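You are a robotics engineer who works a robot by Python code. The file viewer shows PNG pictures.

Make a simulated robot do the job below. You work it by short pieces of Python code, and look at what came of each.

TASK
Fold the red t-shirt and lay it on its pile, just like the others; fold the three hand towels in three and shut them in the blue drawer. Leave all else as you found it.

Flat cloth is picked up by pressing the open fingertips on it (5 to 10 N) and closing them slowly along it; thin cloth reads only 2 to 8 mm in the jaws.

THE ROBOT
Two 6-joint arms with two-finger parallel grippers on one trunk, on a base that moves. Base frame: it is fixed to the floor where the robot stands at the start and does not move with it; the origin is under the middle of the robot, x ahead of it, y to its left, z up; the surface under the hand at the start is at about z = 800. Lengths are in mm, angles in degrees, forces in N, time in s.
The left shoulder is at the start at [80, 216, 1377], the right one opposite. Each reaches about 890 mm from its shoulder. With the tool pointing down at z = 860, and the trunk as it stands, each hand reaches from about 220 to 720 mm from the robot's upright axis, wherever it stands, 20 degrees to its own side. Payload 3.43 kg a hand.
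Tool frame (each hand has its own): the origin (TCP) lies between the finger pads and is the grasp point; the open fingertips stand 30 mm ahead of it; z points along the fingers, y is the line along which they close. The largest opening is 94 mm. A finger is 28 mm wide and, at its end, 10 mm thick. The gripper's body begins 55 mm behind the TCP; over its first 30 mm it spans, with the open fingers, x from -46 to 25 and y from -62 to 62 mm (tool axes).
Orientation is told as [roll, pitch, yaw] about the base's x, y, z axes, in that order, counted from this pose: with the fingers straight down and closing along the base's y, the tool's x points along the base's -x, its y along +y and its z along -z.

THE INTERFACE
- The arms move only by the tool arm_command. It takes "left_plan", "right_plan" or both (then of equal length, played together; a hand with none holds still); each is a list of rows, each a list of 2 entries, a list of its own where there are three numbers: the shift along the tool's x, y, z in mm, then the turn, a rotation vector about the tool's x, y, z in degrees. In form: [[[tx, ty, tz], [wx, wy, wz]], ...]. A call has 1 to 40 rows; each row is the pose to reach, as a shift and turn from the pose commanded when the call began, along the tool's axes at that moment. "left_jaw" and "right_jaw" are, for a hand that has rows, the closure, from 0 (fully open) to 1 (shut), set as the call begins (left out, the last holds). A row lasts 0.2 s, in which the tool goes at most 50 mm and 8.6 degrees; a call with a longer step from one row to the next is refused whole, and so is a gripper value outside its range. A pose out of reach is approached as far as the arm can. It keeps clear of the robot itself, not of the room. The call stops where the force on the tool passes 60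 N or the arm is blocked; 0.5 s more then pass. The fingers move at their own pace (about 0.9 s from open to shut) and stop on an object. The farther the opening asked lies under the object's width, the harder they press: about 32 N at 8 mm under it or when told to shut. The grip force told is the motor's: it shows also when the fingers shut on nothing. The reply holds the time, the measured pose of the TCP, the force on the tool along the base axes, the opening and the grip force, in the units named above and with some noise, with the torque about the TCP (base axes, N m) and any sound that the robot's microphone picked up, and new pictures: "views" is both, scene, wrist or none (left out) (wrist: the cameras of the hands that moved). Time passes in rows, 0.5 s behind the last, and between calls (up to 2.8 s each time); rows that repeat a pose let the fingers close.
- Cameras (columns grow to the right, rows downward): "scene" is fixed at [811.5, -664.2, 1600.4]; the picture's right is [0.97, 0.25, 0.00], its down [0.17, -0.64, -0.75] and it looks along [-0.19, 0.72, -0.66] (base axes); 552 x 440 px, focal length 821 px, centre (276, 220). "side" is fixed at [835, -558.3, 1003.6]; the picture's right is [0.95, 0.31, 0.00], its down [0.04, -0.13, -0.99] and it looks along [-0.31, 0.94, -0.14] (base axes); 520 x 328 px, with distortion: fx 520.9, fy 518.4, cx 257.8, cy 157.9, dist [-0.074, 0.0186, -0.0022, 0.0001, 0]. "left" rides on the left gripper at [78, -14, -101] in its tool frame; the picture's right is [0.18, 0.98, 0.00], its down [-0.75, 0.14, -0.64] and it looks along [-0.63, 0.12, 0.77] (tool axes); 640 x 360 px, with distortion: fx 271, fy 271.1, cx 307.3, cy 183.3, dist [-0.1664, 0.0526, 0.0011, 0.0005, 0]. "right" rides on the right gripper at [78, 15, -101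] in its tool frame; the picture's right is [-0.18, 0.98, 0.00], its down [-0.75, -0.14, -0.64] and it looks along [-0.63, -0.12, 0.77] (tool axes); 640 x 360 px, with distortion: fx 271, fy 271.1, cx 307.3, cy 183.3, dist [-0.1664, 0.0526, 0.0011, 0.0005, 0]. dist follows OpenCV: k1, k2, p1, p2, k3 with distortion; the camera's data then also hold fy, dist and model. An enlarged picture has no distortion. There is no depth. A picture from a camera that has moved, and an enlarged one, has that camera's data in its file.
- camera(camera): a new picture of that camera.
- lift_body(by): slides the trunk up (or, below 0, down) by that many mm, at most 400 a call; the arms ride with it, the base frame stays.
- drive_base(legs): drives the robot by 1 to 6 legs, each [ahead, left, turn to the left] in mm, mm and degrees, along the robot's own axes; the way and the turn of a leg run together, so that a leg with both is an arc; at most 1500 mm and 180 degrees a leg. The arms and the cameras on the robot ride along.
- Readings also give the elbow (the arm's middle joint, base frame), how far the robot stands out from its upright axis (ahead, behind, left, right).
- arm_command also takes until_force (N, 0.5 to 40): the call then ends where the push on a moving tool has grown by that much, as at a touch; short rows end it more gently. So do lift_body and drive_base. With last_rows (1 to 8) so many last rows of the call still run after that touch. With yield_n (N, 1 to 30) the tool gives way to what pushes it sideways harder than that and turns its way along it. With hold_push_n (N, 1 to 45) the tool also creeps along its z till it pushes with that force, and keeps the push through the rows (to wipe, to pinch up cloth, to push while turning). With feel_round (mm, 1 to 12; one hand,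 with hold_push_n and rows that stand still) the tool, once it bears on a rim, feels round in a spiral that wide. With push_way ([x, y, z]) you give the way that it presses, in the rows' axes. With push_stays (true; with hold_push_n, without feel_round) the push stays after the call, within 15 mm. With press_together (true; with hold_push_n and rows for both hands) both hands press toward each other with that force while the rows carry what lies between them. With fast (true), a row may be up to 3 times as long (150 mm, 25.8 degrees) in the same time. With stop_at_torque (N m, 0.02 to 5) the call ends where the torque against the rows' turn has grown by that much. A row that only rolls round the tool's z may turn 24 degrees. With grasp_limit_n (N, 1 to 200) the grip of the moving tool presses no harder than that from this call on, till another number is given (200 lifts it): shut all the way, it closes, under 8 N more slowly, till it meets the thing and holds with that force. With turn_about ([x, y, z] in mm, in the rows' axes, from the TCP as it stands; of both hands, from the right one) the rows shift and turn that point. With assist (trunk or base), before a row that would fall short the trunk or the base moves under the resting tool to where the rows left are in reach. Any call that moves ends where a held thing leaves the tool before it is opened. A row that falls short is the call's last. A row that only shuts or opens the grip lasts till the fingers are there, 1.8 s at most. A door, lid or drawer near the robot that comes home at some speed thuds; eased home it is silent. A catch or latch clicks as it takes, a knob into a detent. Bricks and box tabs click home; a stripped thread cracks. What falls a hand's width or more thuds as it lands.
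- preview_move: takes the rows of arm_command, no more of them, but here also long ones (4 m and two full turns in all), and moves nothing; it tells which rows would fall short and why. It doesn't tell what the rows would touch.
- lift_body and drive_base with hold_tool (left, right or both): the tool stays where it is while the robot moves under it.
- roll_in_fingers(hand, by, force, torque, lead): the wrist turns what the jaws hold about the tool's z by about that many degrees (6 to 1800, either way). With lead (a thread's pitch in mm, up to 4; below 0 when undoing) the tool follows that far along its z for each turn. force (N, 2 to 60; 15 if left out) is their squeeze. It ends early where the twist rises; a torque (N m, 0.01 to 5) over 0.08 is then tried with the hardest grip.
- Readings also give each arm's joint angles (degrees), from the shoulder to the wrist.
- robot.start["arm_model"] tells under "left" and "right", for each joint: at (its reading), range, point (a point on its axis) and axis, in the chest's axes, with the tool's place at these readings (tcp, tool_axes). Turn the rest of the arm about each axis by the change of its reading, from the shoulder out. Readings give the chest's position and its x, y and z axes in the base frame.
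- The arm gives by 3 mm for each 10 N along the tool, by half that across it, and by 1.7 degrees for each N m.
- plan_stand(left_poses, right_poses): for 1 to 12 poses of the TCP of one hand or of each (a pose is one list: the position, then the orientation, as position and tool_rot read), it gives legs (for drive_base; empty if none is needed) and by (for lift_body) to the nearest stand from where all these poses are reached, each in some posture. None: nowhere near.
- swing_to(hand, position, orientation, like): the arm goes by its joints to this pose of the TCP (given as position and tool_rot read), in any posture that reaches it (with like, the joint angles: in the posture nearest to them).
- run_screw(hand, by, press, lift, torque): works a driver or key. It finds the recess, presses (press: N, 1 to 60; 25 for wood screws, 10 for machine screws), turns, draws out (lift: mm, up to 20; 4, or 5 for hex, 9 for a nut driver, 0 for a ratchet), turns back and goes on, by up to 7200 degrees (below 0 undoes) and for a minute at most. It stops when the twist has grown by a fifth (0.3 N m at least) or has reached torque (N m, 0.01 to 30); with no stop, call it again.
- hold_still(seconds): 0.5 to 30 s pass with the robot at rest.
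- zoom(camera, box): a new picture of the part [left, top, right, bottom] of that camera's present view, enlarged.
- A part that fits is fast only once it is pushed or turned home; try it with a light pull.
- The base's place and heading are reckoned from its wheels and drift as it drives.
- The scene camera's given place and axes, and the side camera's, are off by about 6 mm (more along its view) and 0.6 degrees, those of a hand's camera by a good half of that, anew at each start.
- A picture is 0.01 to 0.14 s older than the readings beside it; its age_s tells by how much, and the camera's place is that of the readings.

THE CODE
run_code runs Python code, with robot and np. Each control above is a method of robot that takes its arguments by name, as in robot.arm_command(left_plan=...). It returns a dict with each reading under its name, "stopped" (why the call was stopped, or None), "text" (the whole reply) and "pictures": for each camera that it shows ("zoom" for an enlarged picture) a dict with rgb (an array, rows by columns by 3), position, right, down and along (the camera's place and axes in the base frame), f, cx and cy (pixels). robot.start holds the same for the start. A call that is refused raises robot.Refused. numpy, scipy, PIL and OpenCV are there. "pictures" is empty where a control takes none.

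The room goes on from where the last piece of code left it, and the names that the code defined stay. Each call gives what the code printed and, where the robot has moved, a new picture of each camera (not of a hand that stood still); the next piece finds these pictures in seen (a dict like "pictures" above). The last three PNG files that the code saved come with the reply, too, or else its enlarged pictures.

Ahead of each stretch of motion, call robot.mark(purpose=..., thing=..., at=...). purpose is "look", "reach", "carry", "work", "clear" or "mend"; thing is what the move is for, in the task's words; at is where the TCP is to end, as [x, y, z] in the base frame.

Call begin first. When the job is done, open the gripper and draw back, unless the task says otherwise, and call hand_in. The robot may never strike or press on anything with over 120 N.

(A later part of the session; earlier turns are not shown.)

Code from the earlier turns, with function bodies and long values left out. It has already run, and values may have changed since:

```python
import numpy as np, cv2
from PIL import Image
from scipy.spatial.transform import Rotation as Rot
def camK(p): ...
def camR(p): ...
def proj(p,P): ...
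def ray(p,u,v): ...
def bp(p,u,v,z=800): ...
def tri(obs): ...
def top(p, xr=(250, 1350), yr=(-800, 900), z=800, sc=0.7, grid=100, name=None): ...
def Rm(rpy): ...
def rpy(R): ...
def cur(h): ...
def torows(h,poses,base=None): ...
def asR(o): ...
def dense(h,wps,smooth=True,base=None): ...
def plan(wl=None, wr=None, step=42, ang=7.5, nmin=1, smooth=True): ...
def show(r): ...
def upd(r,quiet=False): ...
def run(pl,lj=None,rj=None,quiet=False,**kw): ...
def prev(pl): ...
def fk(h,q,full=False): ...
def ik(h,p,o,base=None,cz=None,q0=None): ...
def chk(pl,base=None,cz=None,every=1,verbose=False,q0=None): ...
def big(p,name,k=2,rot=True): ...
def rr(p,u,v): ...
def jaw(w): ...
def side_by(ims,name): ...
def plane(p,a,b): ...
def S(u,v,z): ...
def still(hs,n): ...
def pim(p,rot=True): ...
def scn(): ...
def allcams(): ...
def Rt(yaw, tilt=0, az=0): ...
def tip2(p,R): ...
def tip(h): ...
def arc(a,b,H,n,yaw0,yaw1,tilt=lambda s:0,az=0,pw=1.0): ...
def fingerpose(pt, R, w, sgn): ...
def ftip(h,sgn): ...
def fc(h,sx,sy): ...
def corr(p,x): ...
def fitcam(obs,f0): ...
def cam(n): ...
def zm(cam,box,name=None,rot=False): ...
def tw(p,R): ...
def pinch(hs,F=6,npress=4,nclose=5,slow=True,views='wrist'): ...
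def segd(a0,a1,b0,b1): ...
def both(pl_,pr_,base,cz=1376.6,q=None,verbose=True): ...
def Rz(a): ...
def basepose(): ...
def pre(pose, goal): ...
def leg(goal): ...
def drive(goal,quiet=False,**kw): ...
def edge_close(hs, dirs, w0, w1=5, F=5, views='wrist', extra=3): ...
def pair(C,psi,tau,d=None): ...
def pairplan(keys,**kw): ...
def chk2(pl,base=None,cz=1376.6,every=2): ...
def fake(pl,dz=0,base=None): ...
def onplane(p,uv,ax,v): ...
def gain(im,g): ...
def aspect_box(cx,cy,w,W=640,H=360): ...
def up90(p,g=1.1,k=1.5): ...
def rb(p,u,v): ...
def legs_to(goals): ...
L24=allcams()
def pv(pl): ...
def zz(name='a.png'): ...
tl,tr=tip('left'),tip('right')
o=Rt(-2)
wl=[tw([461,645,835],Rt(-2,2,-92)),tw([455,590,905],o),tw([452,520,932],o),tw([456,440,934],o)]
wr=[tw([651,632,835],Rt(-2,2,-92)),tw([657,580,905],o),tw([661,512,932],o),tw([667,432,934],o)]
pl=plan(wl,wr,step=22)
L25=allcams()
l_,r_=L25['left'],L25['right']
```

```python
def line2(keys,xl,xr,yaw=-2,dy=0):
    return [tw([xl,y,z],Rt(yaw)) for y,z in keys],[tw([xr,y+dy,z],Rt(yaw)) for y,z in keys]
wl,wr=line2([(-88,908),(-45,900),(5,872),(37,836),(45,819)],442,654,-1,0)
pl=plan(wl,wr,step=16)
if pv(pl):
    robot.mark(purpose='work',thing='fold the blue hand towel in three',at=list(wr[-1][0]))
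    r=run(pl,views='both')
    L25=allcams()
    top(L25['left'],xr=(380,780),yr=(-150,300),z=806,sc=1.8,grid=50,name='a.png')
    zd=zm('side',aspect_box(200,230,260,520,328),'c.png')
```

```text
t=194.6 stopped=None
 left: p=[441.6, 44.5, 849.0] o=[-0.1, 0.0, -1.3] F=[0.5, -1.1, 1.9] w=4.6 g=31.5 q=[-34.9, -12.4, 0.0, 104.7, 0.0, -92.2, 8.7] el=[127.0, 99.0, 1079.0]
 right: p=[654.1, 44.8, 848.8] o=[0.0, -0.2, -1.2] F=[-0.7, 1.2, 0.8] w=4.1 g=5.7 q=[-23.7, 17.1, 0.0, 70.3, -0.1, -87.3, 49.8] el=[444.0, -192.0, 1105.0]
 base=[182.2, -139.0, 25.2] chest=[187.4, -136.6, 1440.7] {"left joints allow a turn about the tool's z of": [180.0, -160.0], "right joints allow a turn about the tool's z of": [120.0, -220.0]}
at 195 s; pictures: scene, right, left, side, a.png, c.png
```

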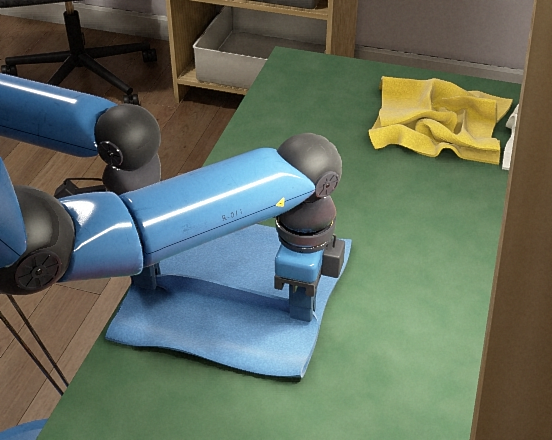

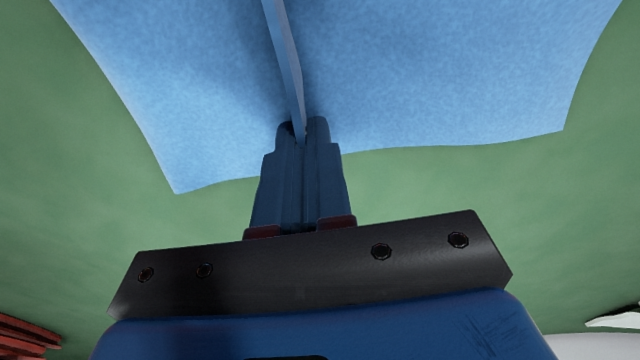

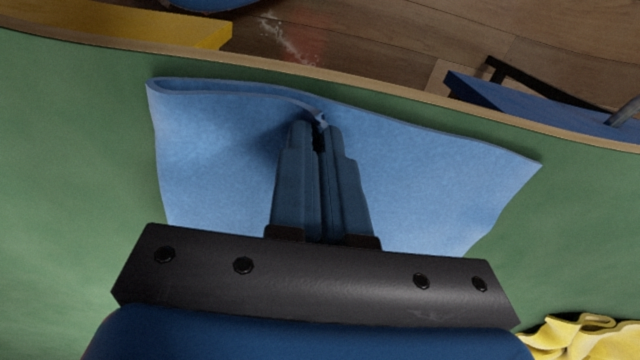

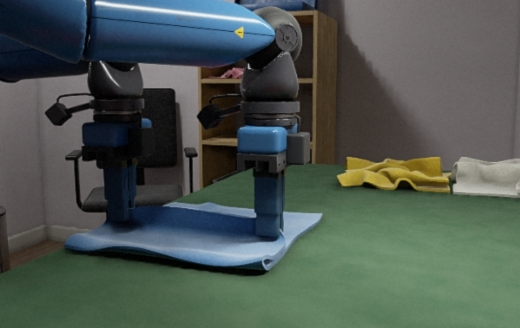

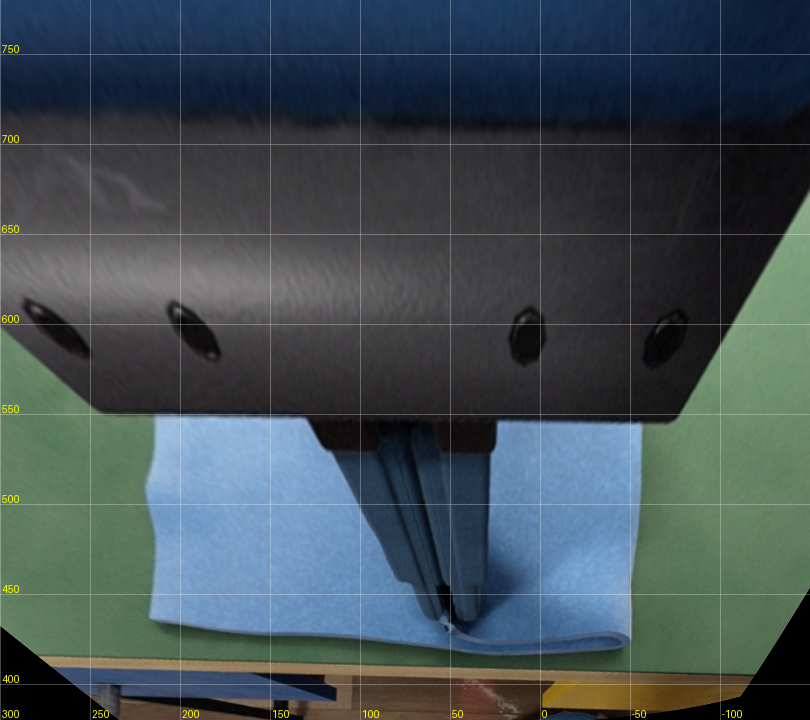

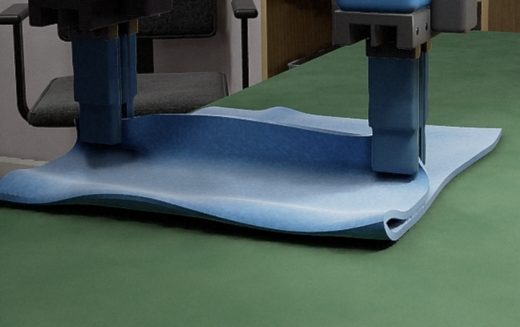

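```python
def release(sg,w=22,top_=52,fwd=50):
    pl={}
    for h in('left','right'):
        t=tip(h); R=cur(h)[1]
        pl[h]=[tw(t+[0,sg*a,b],R) for a,b in ((1,0),(4,0),(17,0),(30,2),(42,16),((42+fwd)/2,(16+top_)/2+4),(fwd,top_))]
    return pl
pl=release(+1,fwd=52)
if pv(pl):
    robot.mark(purpose='clear',thing='let go of the blue hand towel',at=list(pl['right'][-1][0]))
    run(pl,lj=jaw(26),rj=jaw(26),quiet=True)
    robot.mark(purpose='reach',thing='free end of the blue hand towel',at=[665,203,900])
    r=drive([188,-32,25.2])
    L26=allcams()
    side_by([top(L26['left'],xr=(380,700),yr=(-80,280),z=805,sc=1.8,grid=50),top(L26['right'],xr=(560,880),yr=(-80,280),z=805,sc=1.8,grid=50)],'a.png')
```

```text
t=198.1 stopped=None
 left: p=[448.0, 204.8, 900.7] o=[-0.2, 0.0, -0.6] F=[-0.1, -0.8, 0.2] w=25.7 g=0.1 q=[-24.1, -13.0, 0.0, 114.5, 0.1, -101.5, -1.6] el=[129.0, 197.0, 1079.0]
 right: p=[660.1, 205.7, 900.7] o=[-0.1, -0.2, -1.0] F=[-0.3, 0.4, 0.4] w=26.0 g=0.0 q=[-27.6, 23.4, 0.0, 70.3, -0.2, -93.6, 53.8] el=[466.0, -50.0, 1123.0]
 base=[192.2, -30.4, 25.0] chest=[194.5, -28.0, 1440.6]
at 198 s; pictures: scene, right, left, side, a.png
```

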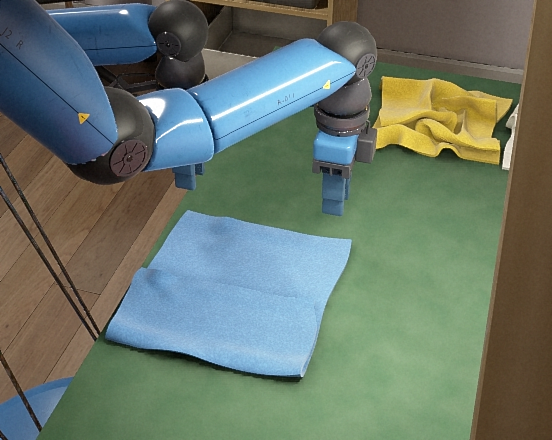

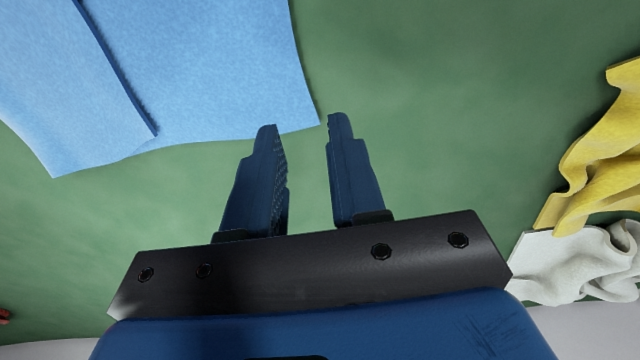

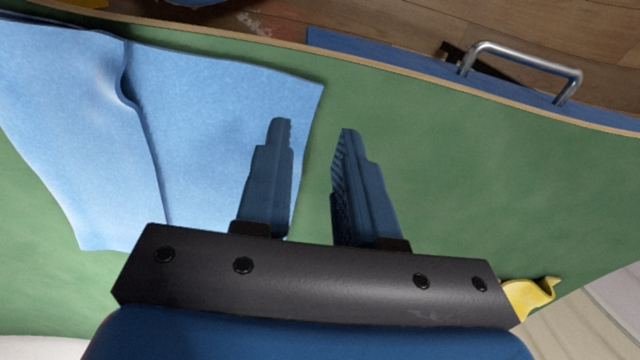

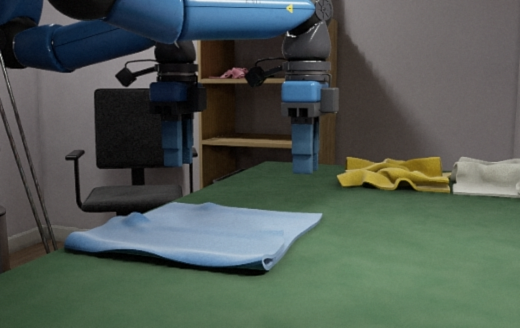

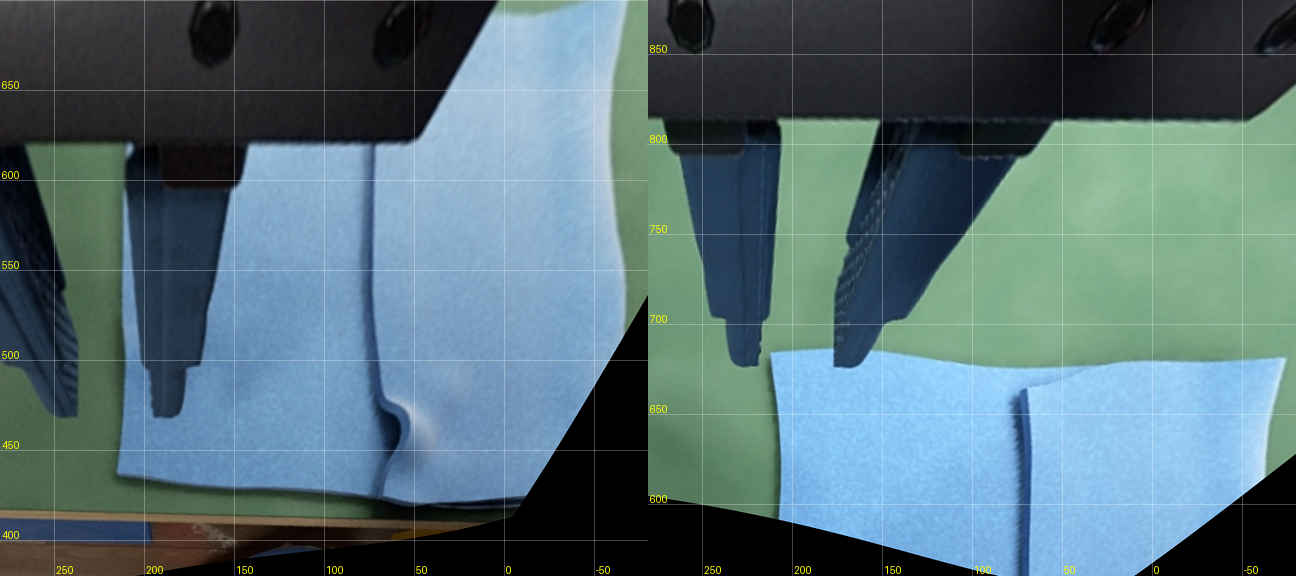

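```python
def grab_edge(cl,cr,sg,name,w=38,gap=6,tilt=5,yaw=-2,F=6,zt=807,thick=4):
    # cl, cr: points on the towel's edge; sg: the side (+1 = +y) on which the table is free
    Rg=Rt(yaw,tilt,yaw-90*sg); n=np.array([-np.sin(np.radians(yaw)),np.cos(np.radians(yaw)),0])*sg
    g=[tw(np.array([c[0],c[1],zt])+n*(gap-w/2),Rg) for c in (cl,cr)]
    pl=plan([(g[0][0]+[0,0,26],Rg),g[0]],[(g[1][0]+[0,0,26],Rg),g[1]],step=20)
    if not pv(pl): return None
    robot.mark(purpose='reach',thing=name,at=list(g[1][0]))
    run(pl,lj=jaw(w),rj=jaw(w),quiet=True)
    robot.mark(purpose='work',thing='pinch the '+name,at=list(g[1][0]-n*17-[0,0,4]))
    r=run(still(['left','right'],6),hold_push_n=F,quiet=True); print(r['left_position'],r['left_wrist_force'],r['right_position'],r['right_wrist_force'])
    d=-n+[0,0,np.sin(np.radians(tilt))]
    r=edge_close(['left','right'],{'left':d,'right':d},w,thick,F=F); zz(); return r
r=grab_edge([452,213.5],[668,210],+1,'free end of the blue hand towel',yaw=-1)
```

```text
[451.6, 200.8, 832.4] [-0.8, 1.3, 4.6] [667.3, 197.3, 832.5] [-1.0, 1.0, 4.4]
t=202.9 stopped=None
 left: p=[450.9, 182.8, 834.3] o=[-4.7, -0.2, -0.9] F=[-1.6, 3.1, 3.9] w=4.1 g=32.1 q=[-24.7, -12.3, 0.0, 101.7, 4.7, -89.3, -1.4] el=[134.0, 198.0, 1079.0]
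 right: p=[667.1, 178.4, 833.4] o=[-5.1, -0.2, -1.0] F=[-1.2, -2.8, 5.5] w=5.1 g=17.6 q=[-26.4, 25.9, 0.0, 53.6, -3.2, -83.6, 53.0] el=[477.0, -42.0, 1131.0]
 base=[192.2, -30.5, 24.9] chest=[193.2, -31.9, 1440.7] {"left joints allow a turn about the tool's z of": [170.0, -170.0], "right joints allow a turn about the tool's z of": [120.0, -220.0]}
at 203 s; pictures: scene, right, left, side, a.png
```

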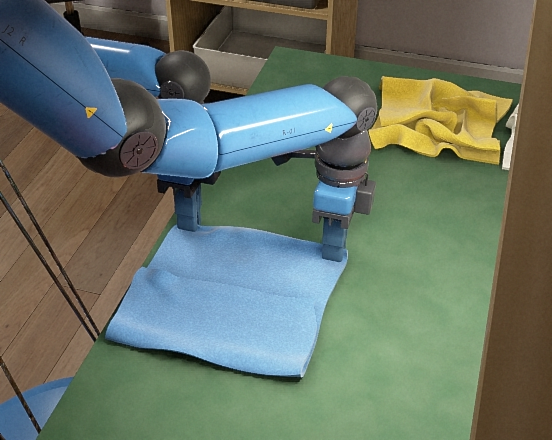

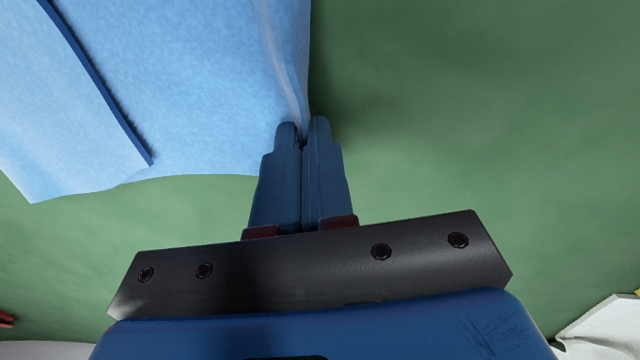

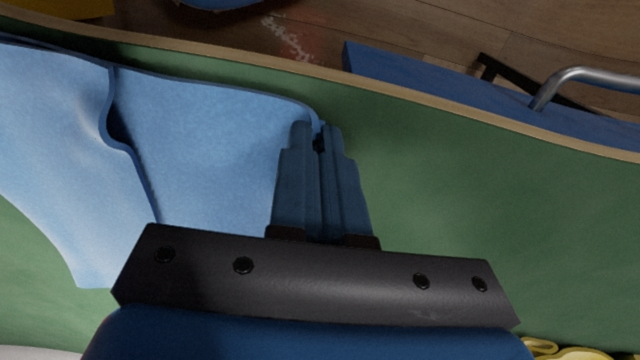

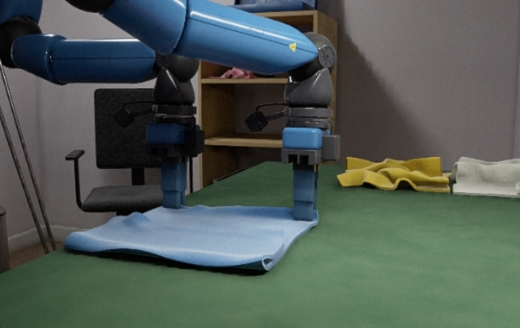

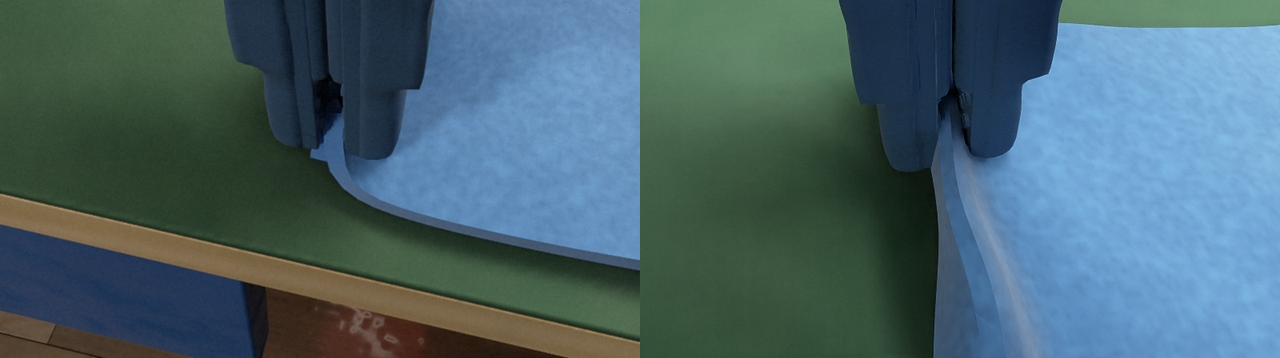

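```python
n=14
pl={'left':arc(tip('left'),np.array([441,-12,824.]),888,n,-1,-1,tilt=lambda s:5*(1-s),az=-91),
    'right':arc(tip('right'),np.array([656,-14,824.]),888,n,-1,-1,tilt=lambda s:5*(1-s),az=-91)}
if pv(pl):
    robot.mark(purpose='work',thing='fold the blue hand towel in three',at=list(pl['right'][-1][0]))
    r=run(pl,lj=1,rj=1,views='both')
    L26=allcams()
    side_by([top(L26['left'],xr=(380,700),yr=(-120,240),z=812,sc=1.8,grid=50),top(L26['right'],xr=(560,880),yr=(-120,240),z=812,sc=1.8,grid=50)],'a.png')
```

```text
left hand would fall short: row 12, 13, 14 (row 12: the arm would meet the robot's body; short by 6.0 mm and 0.0 degrees; no clear posture reaches the last pose from here; it does with the base 0.0 mm ahead and -100.0 to the left; it does with the tool turned by [-15.0, 0.0, 0.0] degrees about the base axes; with assist the robot looks for a place from which the rows are in reach)
at 203 s; pictures: scene, side
```

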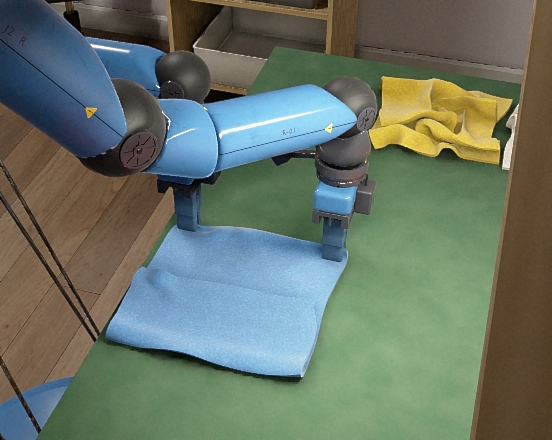

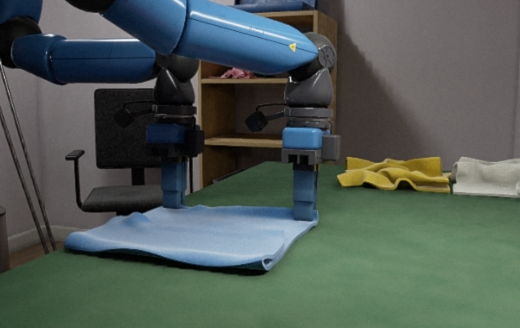

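```python
def fold2(endL,endR,H,tL,tR,yaw=-1,n=14,yL=None):
    yL=yaw if yL is None else yL
    return {'left':arc(tip('left'),np.array(endL,float),H,n,yaw,yL,tilt=lambda s:5*(1-s)+tL*s,az=yaw-90),
            'right':arc(tip('right'),np.array(endR,float),H,n,yaw,yaw,tilt=lambda s:5*(1-s)+tR*s,az=yaw-90)}
def rel_rows(pl,sg,tL0,tL1,tR0,tR1,yaw=-1):
    out={}
    for h,t0,t1 in(('left',tL0,tL1),('right',tR0,tR1)):
        p,R=pl[h][-1]; t=p+30*R[:,2]
        out[h]=[tw(t+[0,sg*a,b],Rt(yaw,t0+(t1-t0)*f,yaw-90)) for a,b,f in ((1,0,0),(4,0,.1),(15,0,.4),(27,2,.7),(36,15,1),(30,34,1),(10,52,.7))]
    return out
for tL,tR in [(0,-20),(8,-20),(12,0),(12,-15)]:
    pl=fold2([441,-12,824],[656,-14,824],888,tL,tR); rl=rel_rows(pl,-1,tL,tL+10,tR,tR)
    print(tL,tR,pv({h:pl[h]+rl[h] for h in pl}))
```

```text
left hand would fall short: row 12, 13, 14, 15, 16, 17, 18, 19, 20, 21 (row 12: the arm would meet the robot's body; short by 6.0 mm and 0.0 degrees; no clear posture reaches the last pose from here; it does with the base -71.0 mm ahead and -71.0 to the left; it does with the tool turned by [-15.0, 0.0, 0.0] degrees about the base axes; with assist the robot looks for a place from which the rows are in reach)
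0 -20 False
8 -20 True
12 0 True
12 -15 True
at 203 s; pictures: scene, side
```

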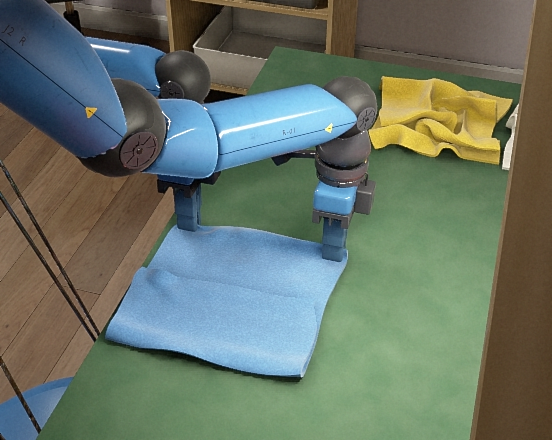

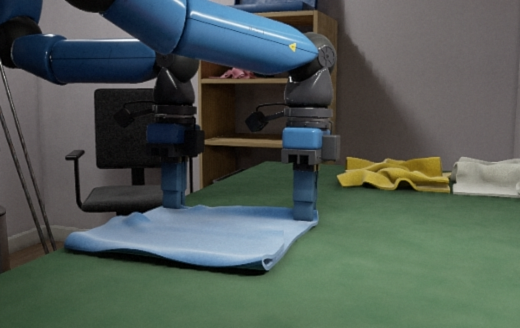

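```python
tL,tR=10,-10
pl=fold2([441,-12,824],[656,-14,824],888,tL,tR); rl=rel_rows(pl,-1,tL,tL+11,tR,tR)
if pv({h:pl[h]+rl[h] for h in pl}):
    robot.mark(purpose='work',thing='fold the blue hand towel in three',at=list(pl['right'][-1][0]))
    r=run(pl,lj=1,rj=1,views='both')
    L26=allcams()
    side_by([top(L26['left'],xr=(380,700),yr=(-120,240),z=812,sc=1.8,grid=50),top(L26['right'],xr=(560,880),yr=(-120,240),z=812,sc=1.8,grid=50)],'a.png')
```

```text
t=206.1 stopped=None
 left: p=[441.5, -6.0, 851.6] o=[-9.9, 0.3, -0.9] F=[0.5, 1.0, 3.2] w=4.1 g=32.1 q=[-57.3, -6.2, 0.0, 98.7, 8.7, -87.7, 31.3] el=[173.0, 199.0, 1077.0]
 right: p=[655.6, -18.9, 850.8] o=[10.3, 0.1, -1.1] F=[0.7, 0.2, 0.8] w=4.4 g=31.9 q=[0.4, -4.5, 0.0, 96.9, 9.3, -88.0, 25.9] el=[366.0, -189.0, 1077.0]
 base=[192.2, -30.5, 24.9] chest=[194.2, -31.5, 1440.6] {"left joints allow a turn about the tool's z of": [200.0, -140.0], "right joints allow a turn about the tool's z of": [140.0, -190.0]}
at 206 s; pictures: scene, right, left, side, a.png
```

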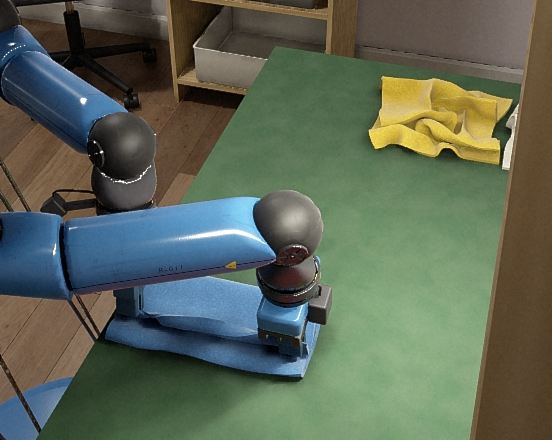

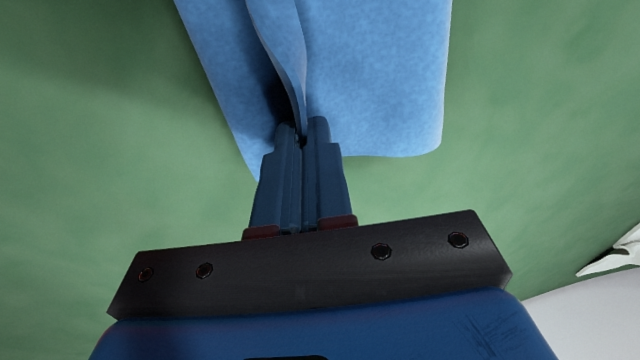

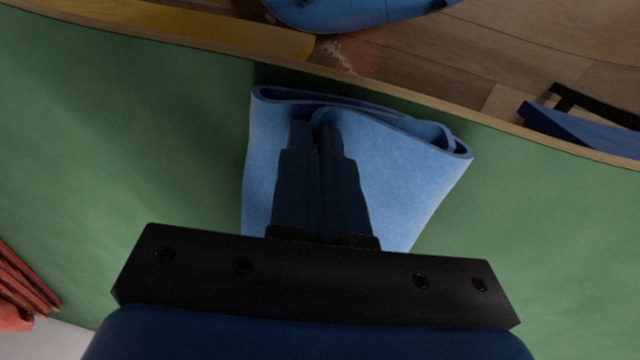

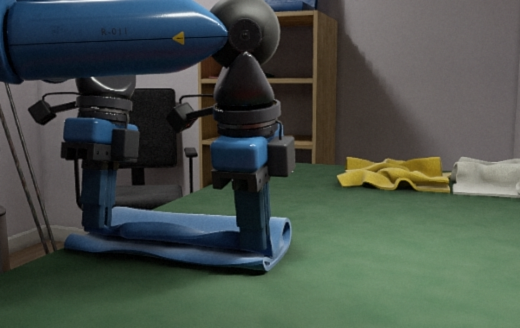

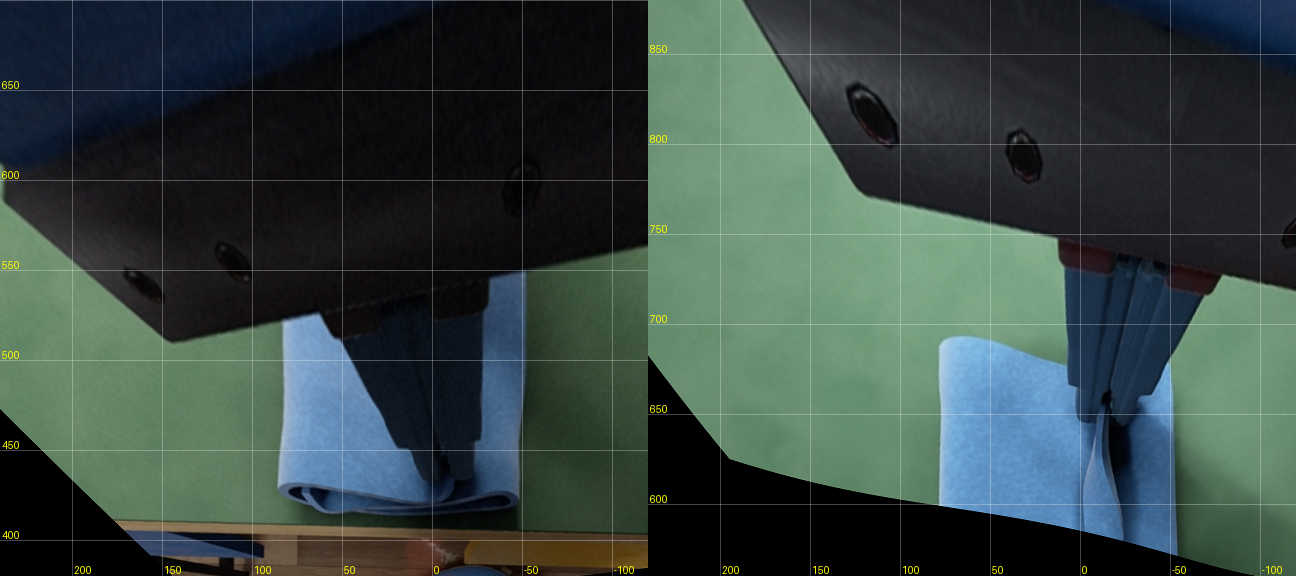

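```python
rl=rel_rows({h:[cur(h)] for h in('left','right')},-1,tL,tL+11,tR,tR)
robot.mark(purpose='clear',thing='let go of the blue hand towel',at=list(rl['right'][-1][0]))
r=run(rl,lj=jaw(28),rj=jaw(28),views='both')
L26=allcams()
side_by([top(L26['left'],xr=(380,700),yr=(-120,240),z=812,sc=1.8,grid=50),top(L26['right'],xr=(560,880),yr=(-120,240),z=812,sc=1.8,grid=50)],'a.png')
zd=zm('side',aspect_box(180,230,260,520,328),'c.png')
side_by([top(L24['right'],xr=(640,930),yr=(410,720),z=805,sc=2.0,grid=50),top(L25['scene'],xr=(640,930),yr=(410,720),z=805,sc=2.0,grid=50)],'b.png')
```

```text
t=208.1 stopped=None
 left: p=[440.6, -11.4, 902.6] o=[-18.2, -0.3, -1.1] F=[0.2, -1.7, -1.4] w=28.1 g=0.0 q=[-53.8, -8.3, 0.0, 108.7, 15.9, -91.4, 29.2] el=[161.0, 206.0, 1077.0]
 right: p=[656.1, -27.7, 902.1] o=[10.0, 0.1, -1.1] F=[-1.8, -0.1, -0.6] w=28.6 g=0.1 q=[1.7, -4.9, 0.0, 106.5, 9.2, -97.4, 26.1] el=[363.0, -190.0, 1077.0]
 base=[192.2, -30.5, 24.9] chest=[194.3, -31.3, 1440.6] {"left joints allow a turn about the tool's z of": [200.0, -140.0], "right joints allow a turn about the tool's z of": [140.0, -190.0]}
at 208 s; pictures: scene, right, left, side, a.png, c.png, b.png
```

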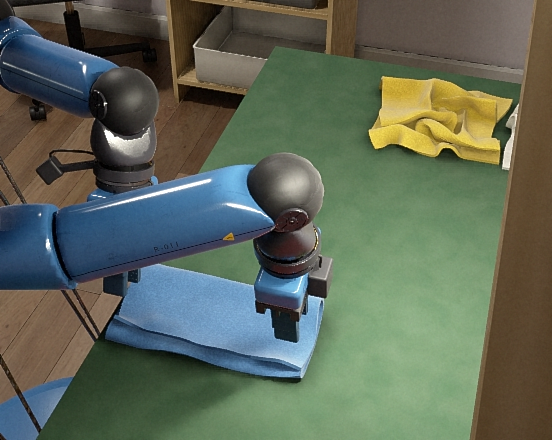

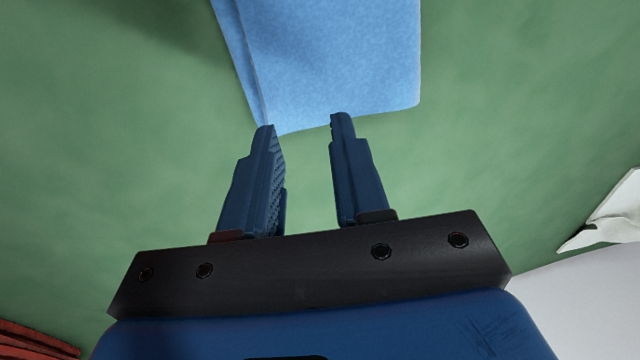

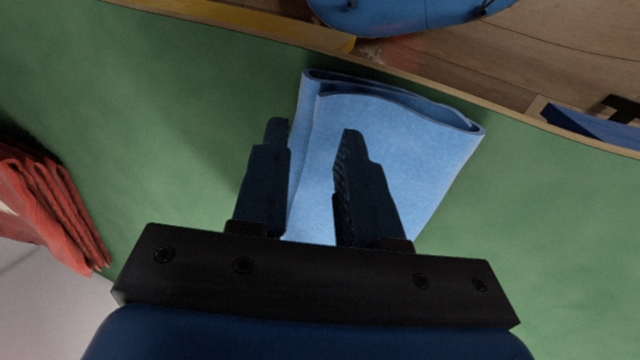

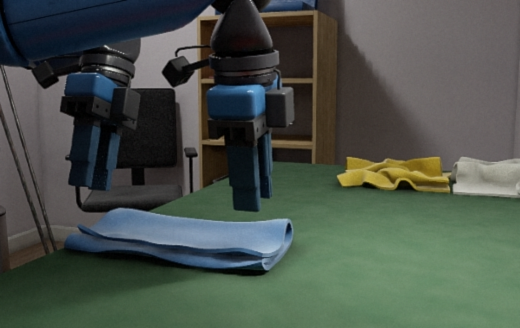

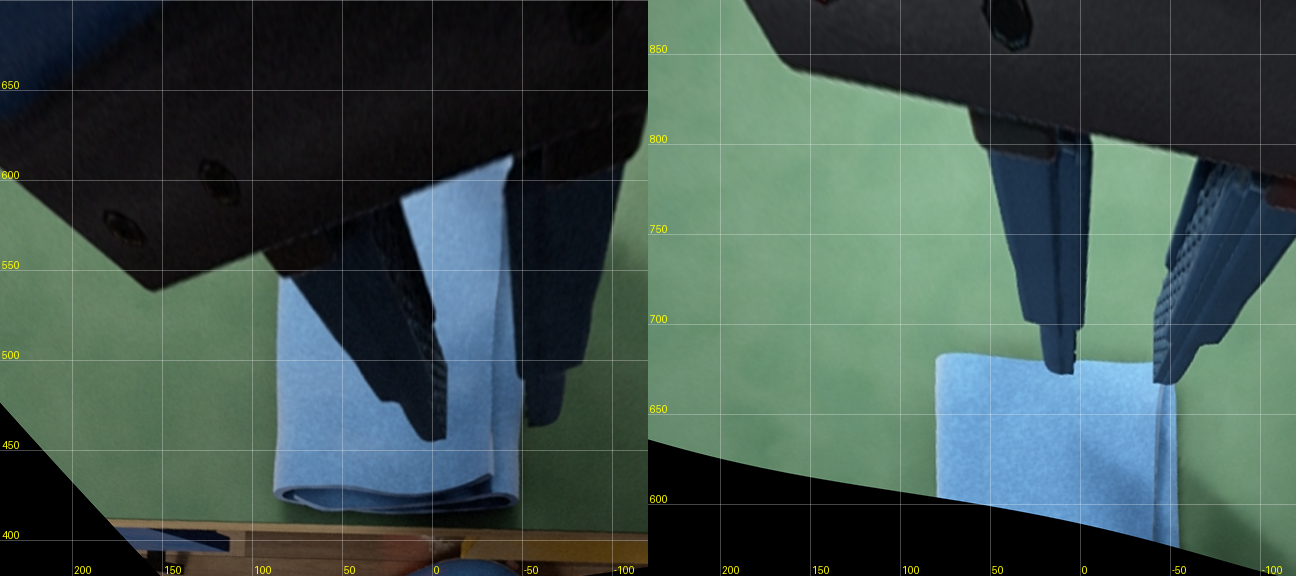

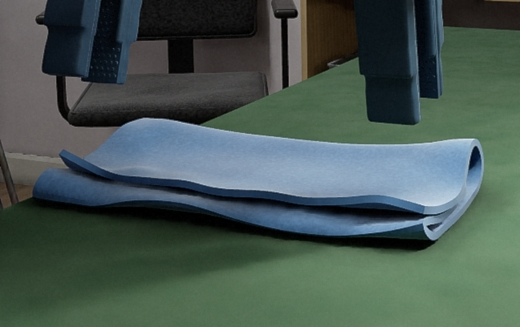

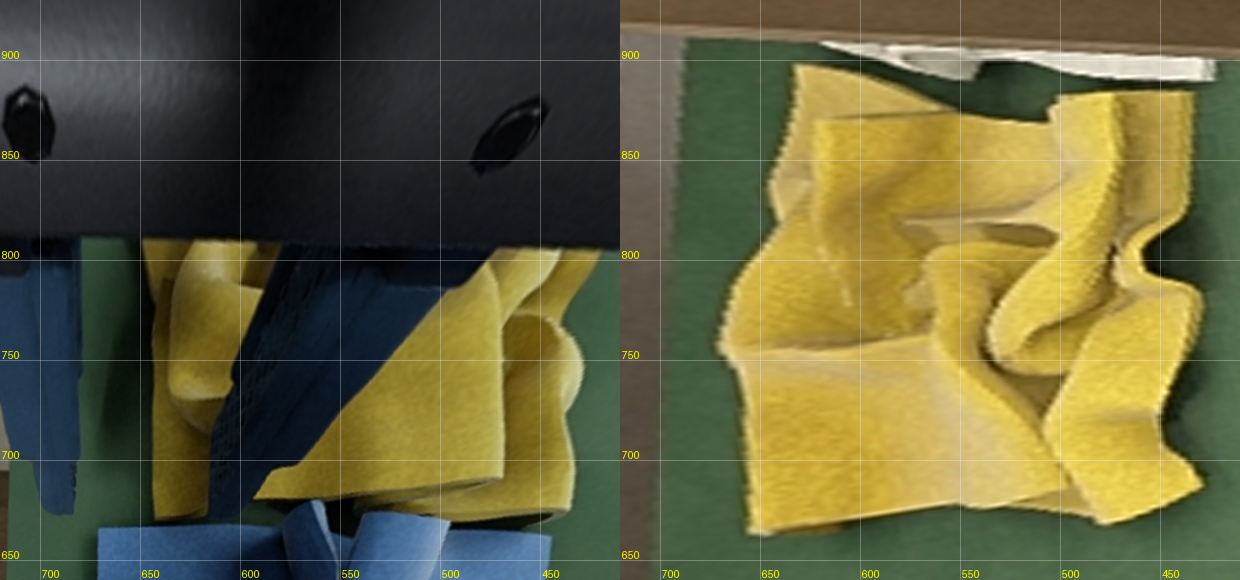

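```python
zs2=zm('scene',aspect_box(440,117,165,552,440)); zd2=zm('side',aspect_box(395,172,125,520,328)); zd3=zm('side',aspect_box(470,175,100,520,328))
pim(zs2,False).resize((1104,880),Image.LANCZOS).save('a.png'); side_by([pim(zd2,False),pim(zd3,False)],'b.png')
zw=zm('right',aspect_box(600,215,80),'c.png',True)
```

```text
at 208 s; pictures: a.png, b.png, c.png
```

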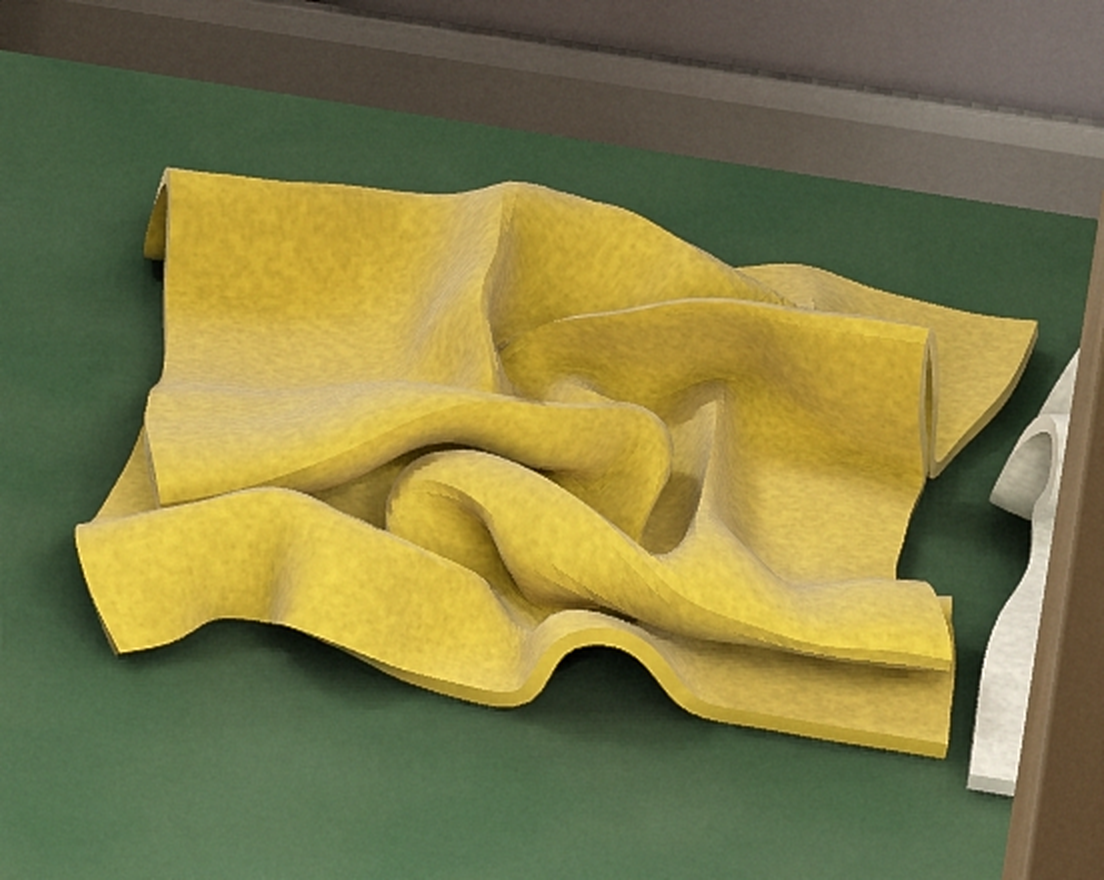

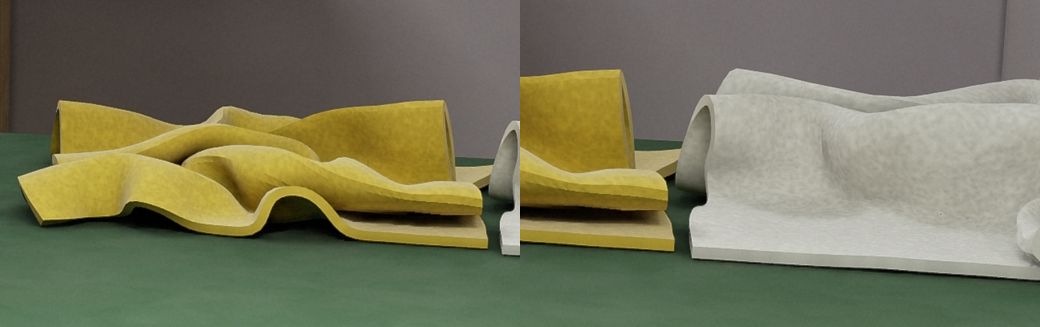

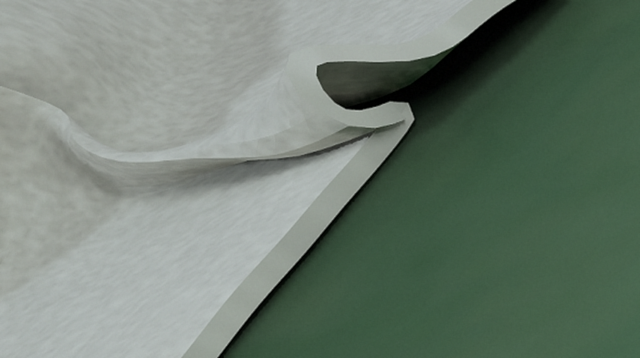

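```python
G=[200,305,25]
a=pre(tw([668,432,944],Rt(-2)),G); b=pre(tw([866,436,944],Rt(-2)),G)
pl=plan([a],[b]); chk2(pl,cz=1440.6,every=3)
if pv(pl):
    robot.mark(purpose='reach',thing='yellow hand towel',at=[866,436,899])
    run(pl,lj=jaw(56),rj=jaw(36),quiet=True)
    r=drive(G,quiet=True); print(r['stopped'])
    r=upd(robot.lift_body(by=-75))
    L27=allcams()
    side_by([top(L27['left'],xr=(600,900),yr=(330,630),z=805,sc=2,grid=50),top(L27['right'],xr=(750,1050),yr=(330,630),z=805,sc=2,grid=50)],'a.png')
```

```text
0 [472.   4. 913.] err 0 0 gap 145 [-50.  -4. 107.  14. -96.  26.] [  0.   1. 102.   8. -99.  28.]
3 [566.  50. 943.] err 0 0 gap 130 [ -42.   10.   97.    8. -105.   18.] [  -3.   19.   84.    4. -101.   31.]
6 [660.  96. 974.] err 0 0 gap 97 [ -37.   24.   82.    0. -106.   10.] [ -5.  40.  55.  -0. -95.  32.]
6 [660.  96. 974.] err 0 0 gap 97 [ -37.   24.   82.    0. -106.   10.] [ -5.  40.  55.  -0. -95.  32.]
None
t=214.0 stopped=None
 left: p=[666.9, 430.8, 899.5] o=[0.2, 0.2, -1.7] F=[-0.7, 1.4, 0.8] w=55.9 g=0.0 q=[-37.2, 24.2, 0.0, 82.3, -0.1, -106.7, 9.8] el=[359.0, 493.0, 1050.0]
 right: p=[864.8, 437.9, 899.4] o=[0.0, 0.1, -1.5] F=[0.5, 0.5, -0.7] w=35.5 g=0.1 q=[-5.2, 39.8, 0.0, 55.8, 0.0, -95.6, 32.3] el=[590.0, 274.0, 1111.0]
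 base=[203.2, 300.0, 25.5] chest=[201.6, 300.9, 1365.7]
at 214 s; pictures: scene, right, left, side, a.png
```

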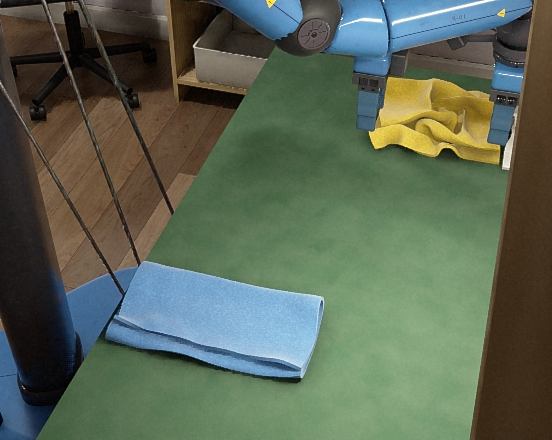

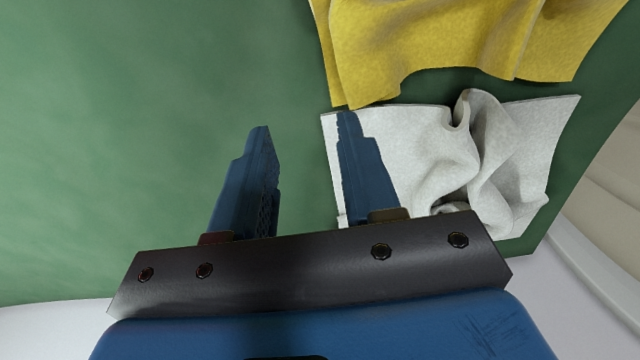

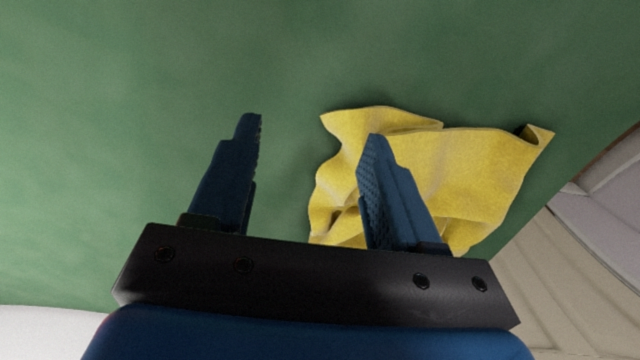

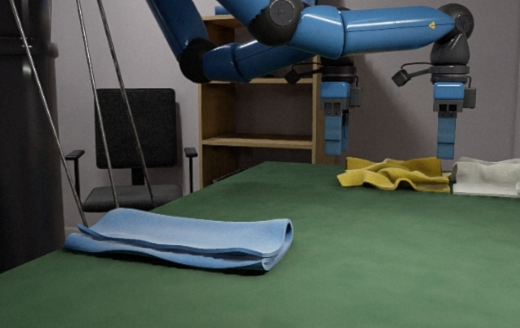

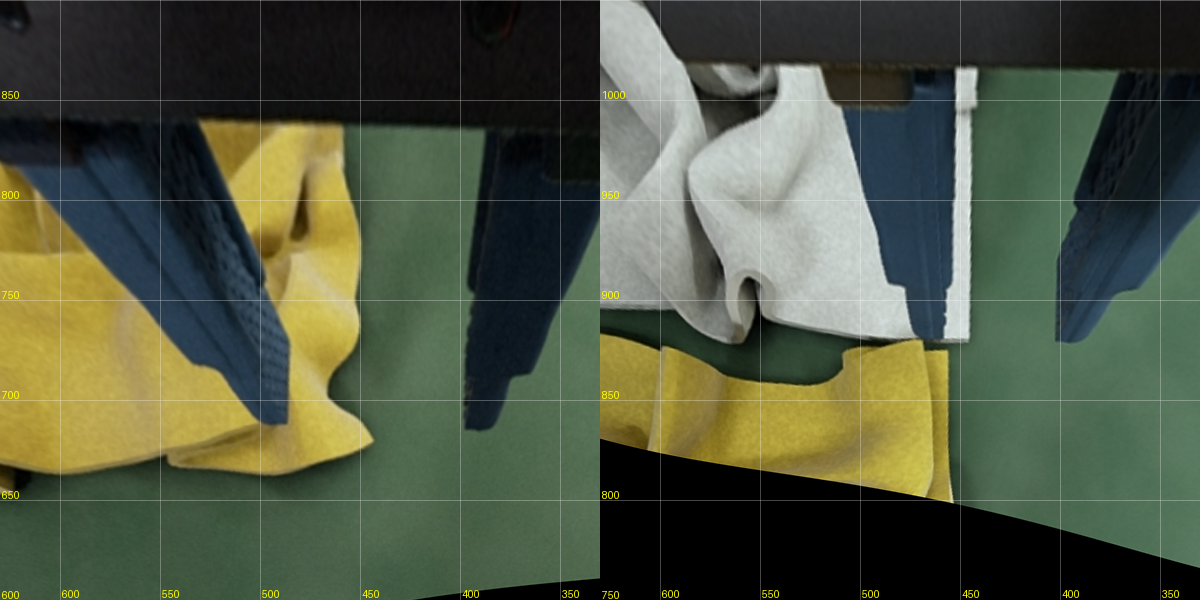

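```python
RgL=Rt(15,5,105); RgR=Rt(-1,5,89)
wl=[tw([688,446,850],RgL),tw([692,449,822],RgL),tw([692,449,812],RgL),tw([692,449,808],RgL)]
wr=[tw([861,433,840],RgR),tw([860,434,812],RgR),tw([860,448,808],RgR),tw([860,467,808],RgR)]
pl=plan(wl,wr,step=13)
if pv(pl):
    robot.mark(purpose='reach',thing='yellow hand towel',at=list(wr[-1][0]))
    run(pl,quiet=True)
    robot.mark(purpose='work',thing='pinch the yellow hand towel',at=list(wr[-1][0]))
    r=run(still(['left','right'],6),hold_push_n=6,views='wrist'); zz()
    zd=zm('side',aspect_box(395,172,140,520,328),'c.png')
```

```text
right hand would fall short: row 8 (row 8: the arm would meet the other arm; short by 12.0 mm and 0.0 degrees; another posture of the arm reaches the last pose; with assist the robot looks for a place from which the rows are in reach)
at 214 s; pictures: scene, side
```

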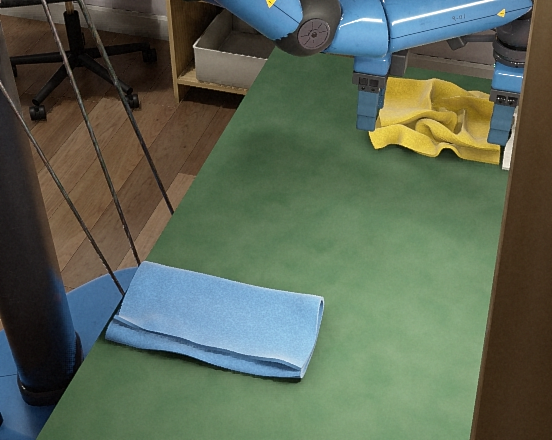

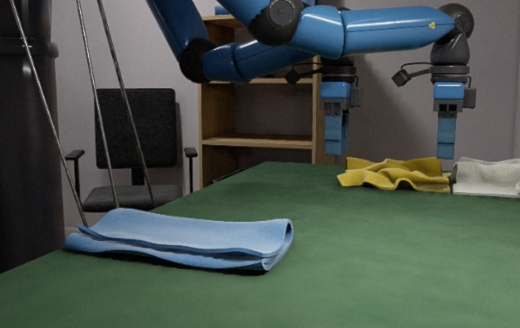

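```python
def lean(R,a): return Rot.from_euler('y',-a,degrees=True).as_matrix()@R
RgL=lean(Rt(12,5,102),7)
wl=[tw([690,446,850],RgL),tw([693,449,822],RgL),tw([693,449,813],RgL),tw([693,449,809],RgL)]
wr=[tw([862,433,840],RgR),tw([861,434,812],RgR),tw([861,448,808],RgR),tw([861,467,808],RgR)]
pl=plan(wl,wr,step=13)
ext={'left':pl['left']+[(pl['left'][-1][0]+[-4,17,-4],RgL)],'right':pl['right']+[(pl['right'][-1][0]+[0,16,-4],RgR)]}
if pv(ext):
    robot.mark(purpose='reach',thing='yellow hand towel',at=list(wr[-1][0]))
    run(pl,quiet=True)
    robot.mark(purpose='work',thing='pinch the yellow hand towel',at=list(wr[-1][0]))
    r=run(still(['left','right'],6),hold_push_n=6,views='wrist'); zz()
    zd=zm('side',aspect_box(395,172,140,520,328),'c.png')
```

```text
t=217.7 stopped=None
 left: p=[689.8, 446.5, 834.7] o=[3.7, -7.0, 12.2] F=[0.6, -1.0, 4.1] w=55.9 g=0.2 q=[-37.3, 23.7, 0.0, 70.9, -6.2, -89.8, 23.9] el=[356.0, 493.0, 1049.0]
 right: p=[860.5, 464.6, 832.4] o=[4.8, 0.1, -1.1] F=[-1.0, 1.0, 4.9] w=35.4 g=0.1 q=[-6.2, 43.2, 0.0, 37.0, 4.2, -77.7, 32.1] el=[600.0, 286.0, 1127.0]
 base=[203.2, 300.0, 25.5] chest=[200.6, 300.4, 1365.8] {"left joints allow a turn about the tool's z of": [190.0, -140.0], "right joints allow a turn about the tool's z of": [140.0, -200.0]}
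at 218 s; pictures: scene, right, left, side, a.png, c.png
```

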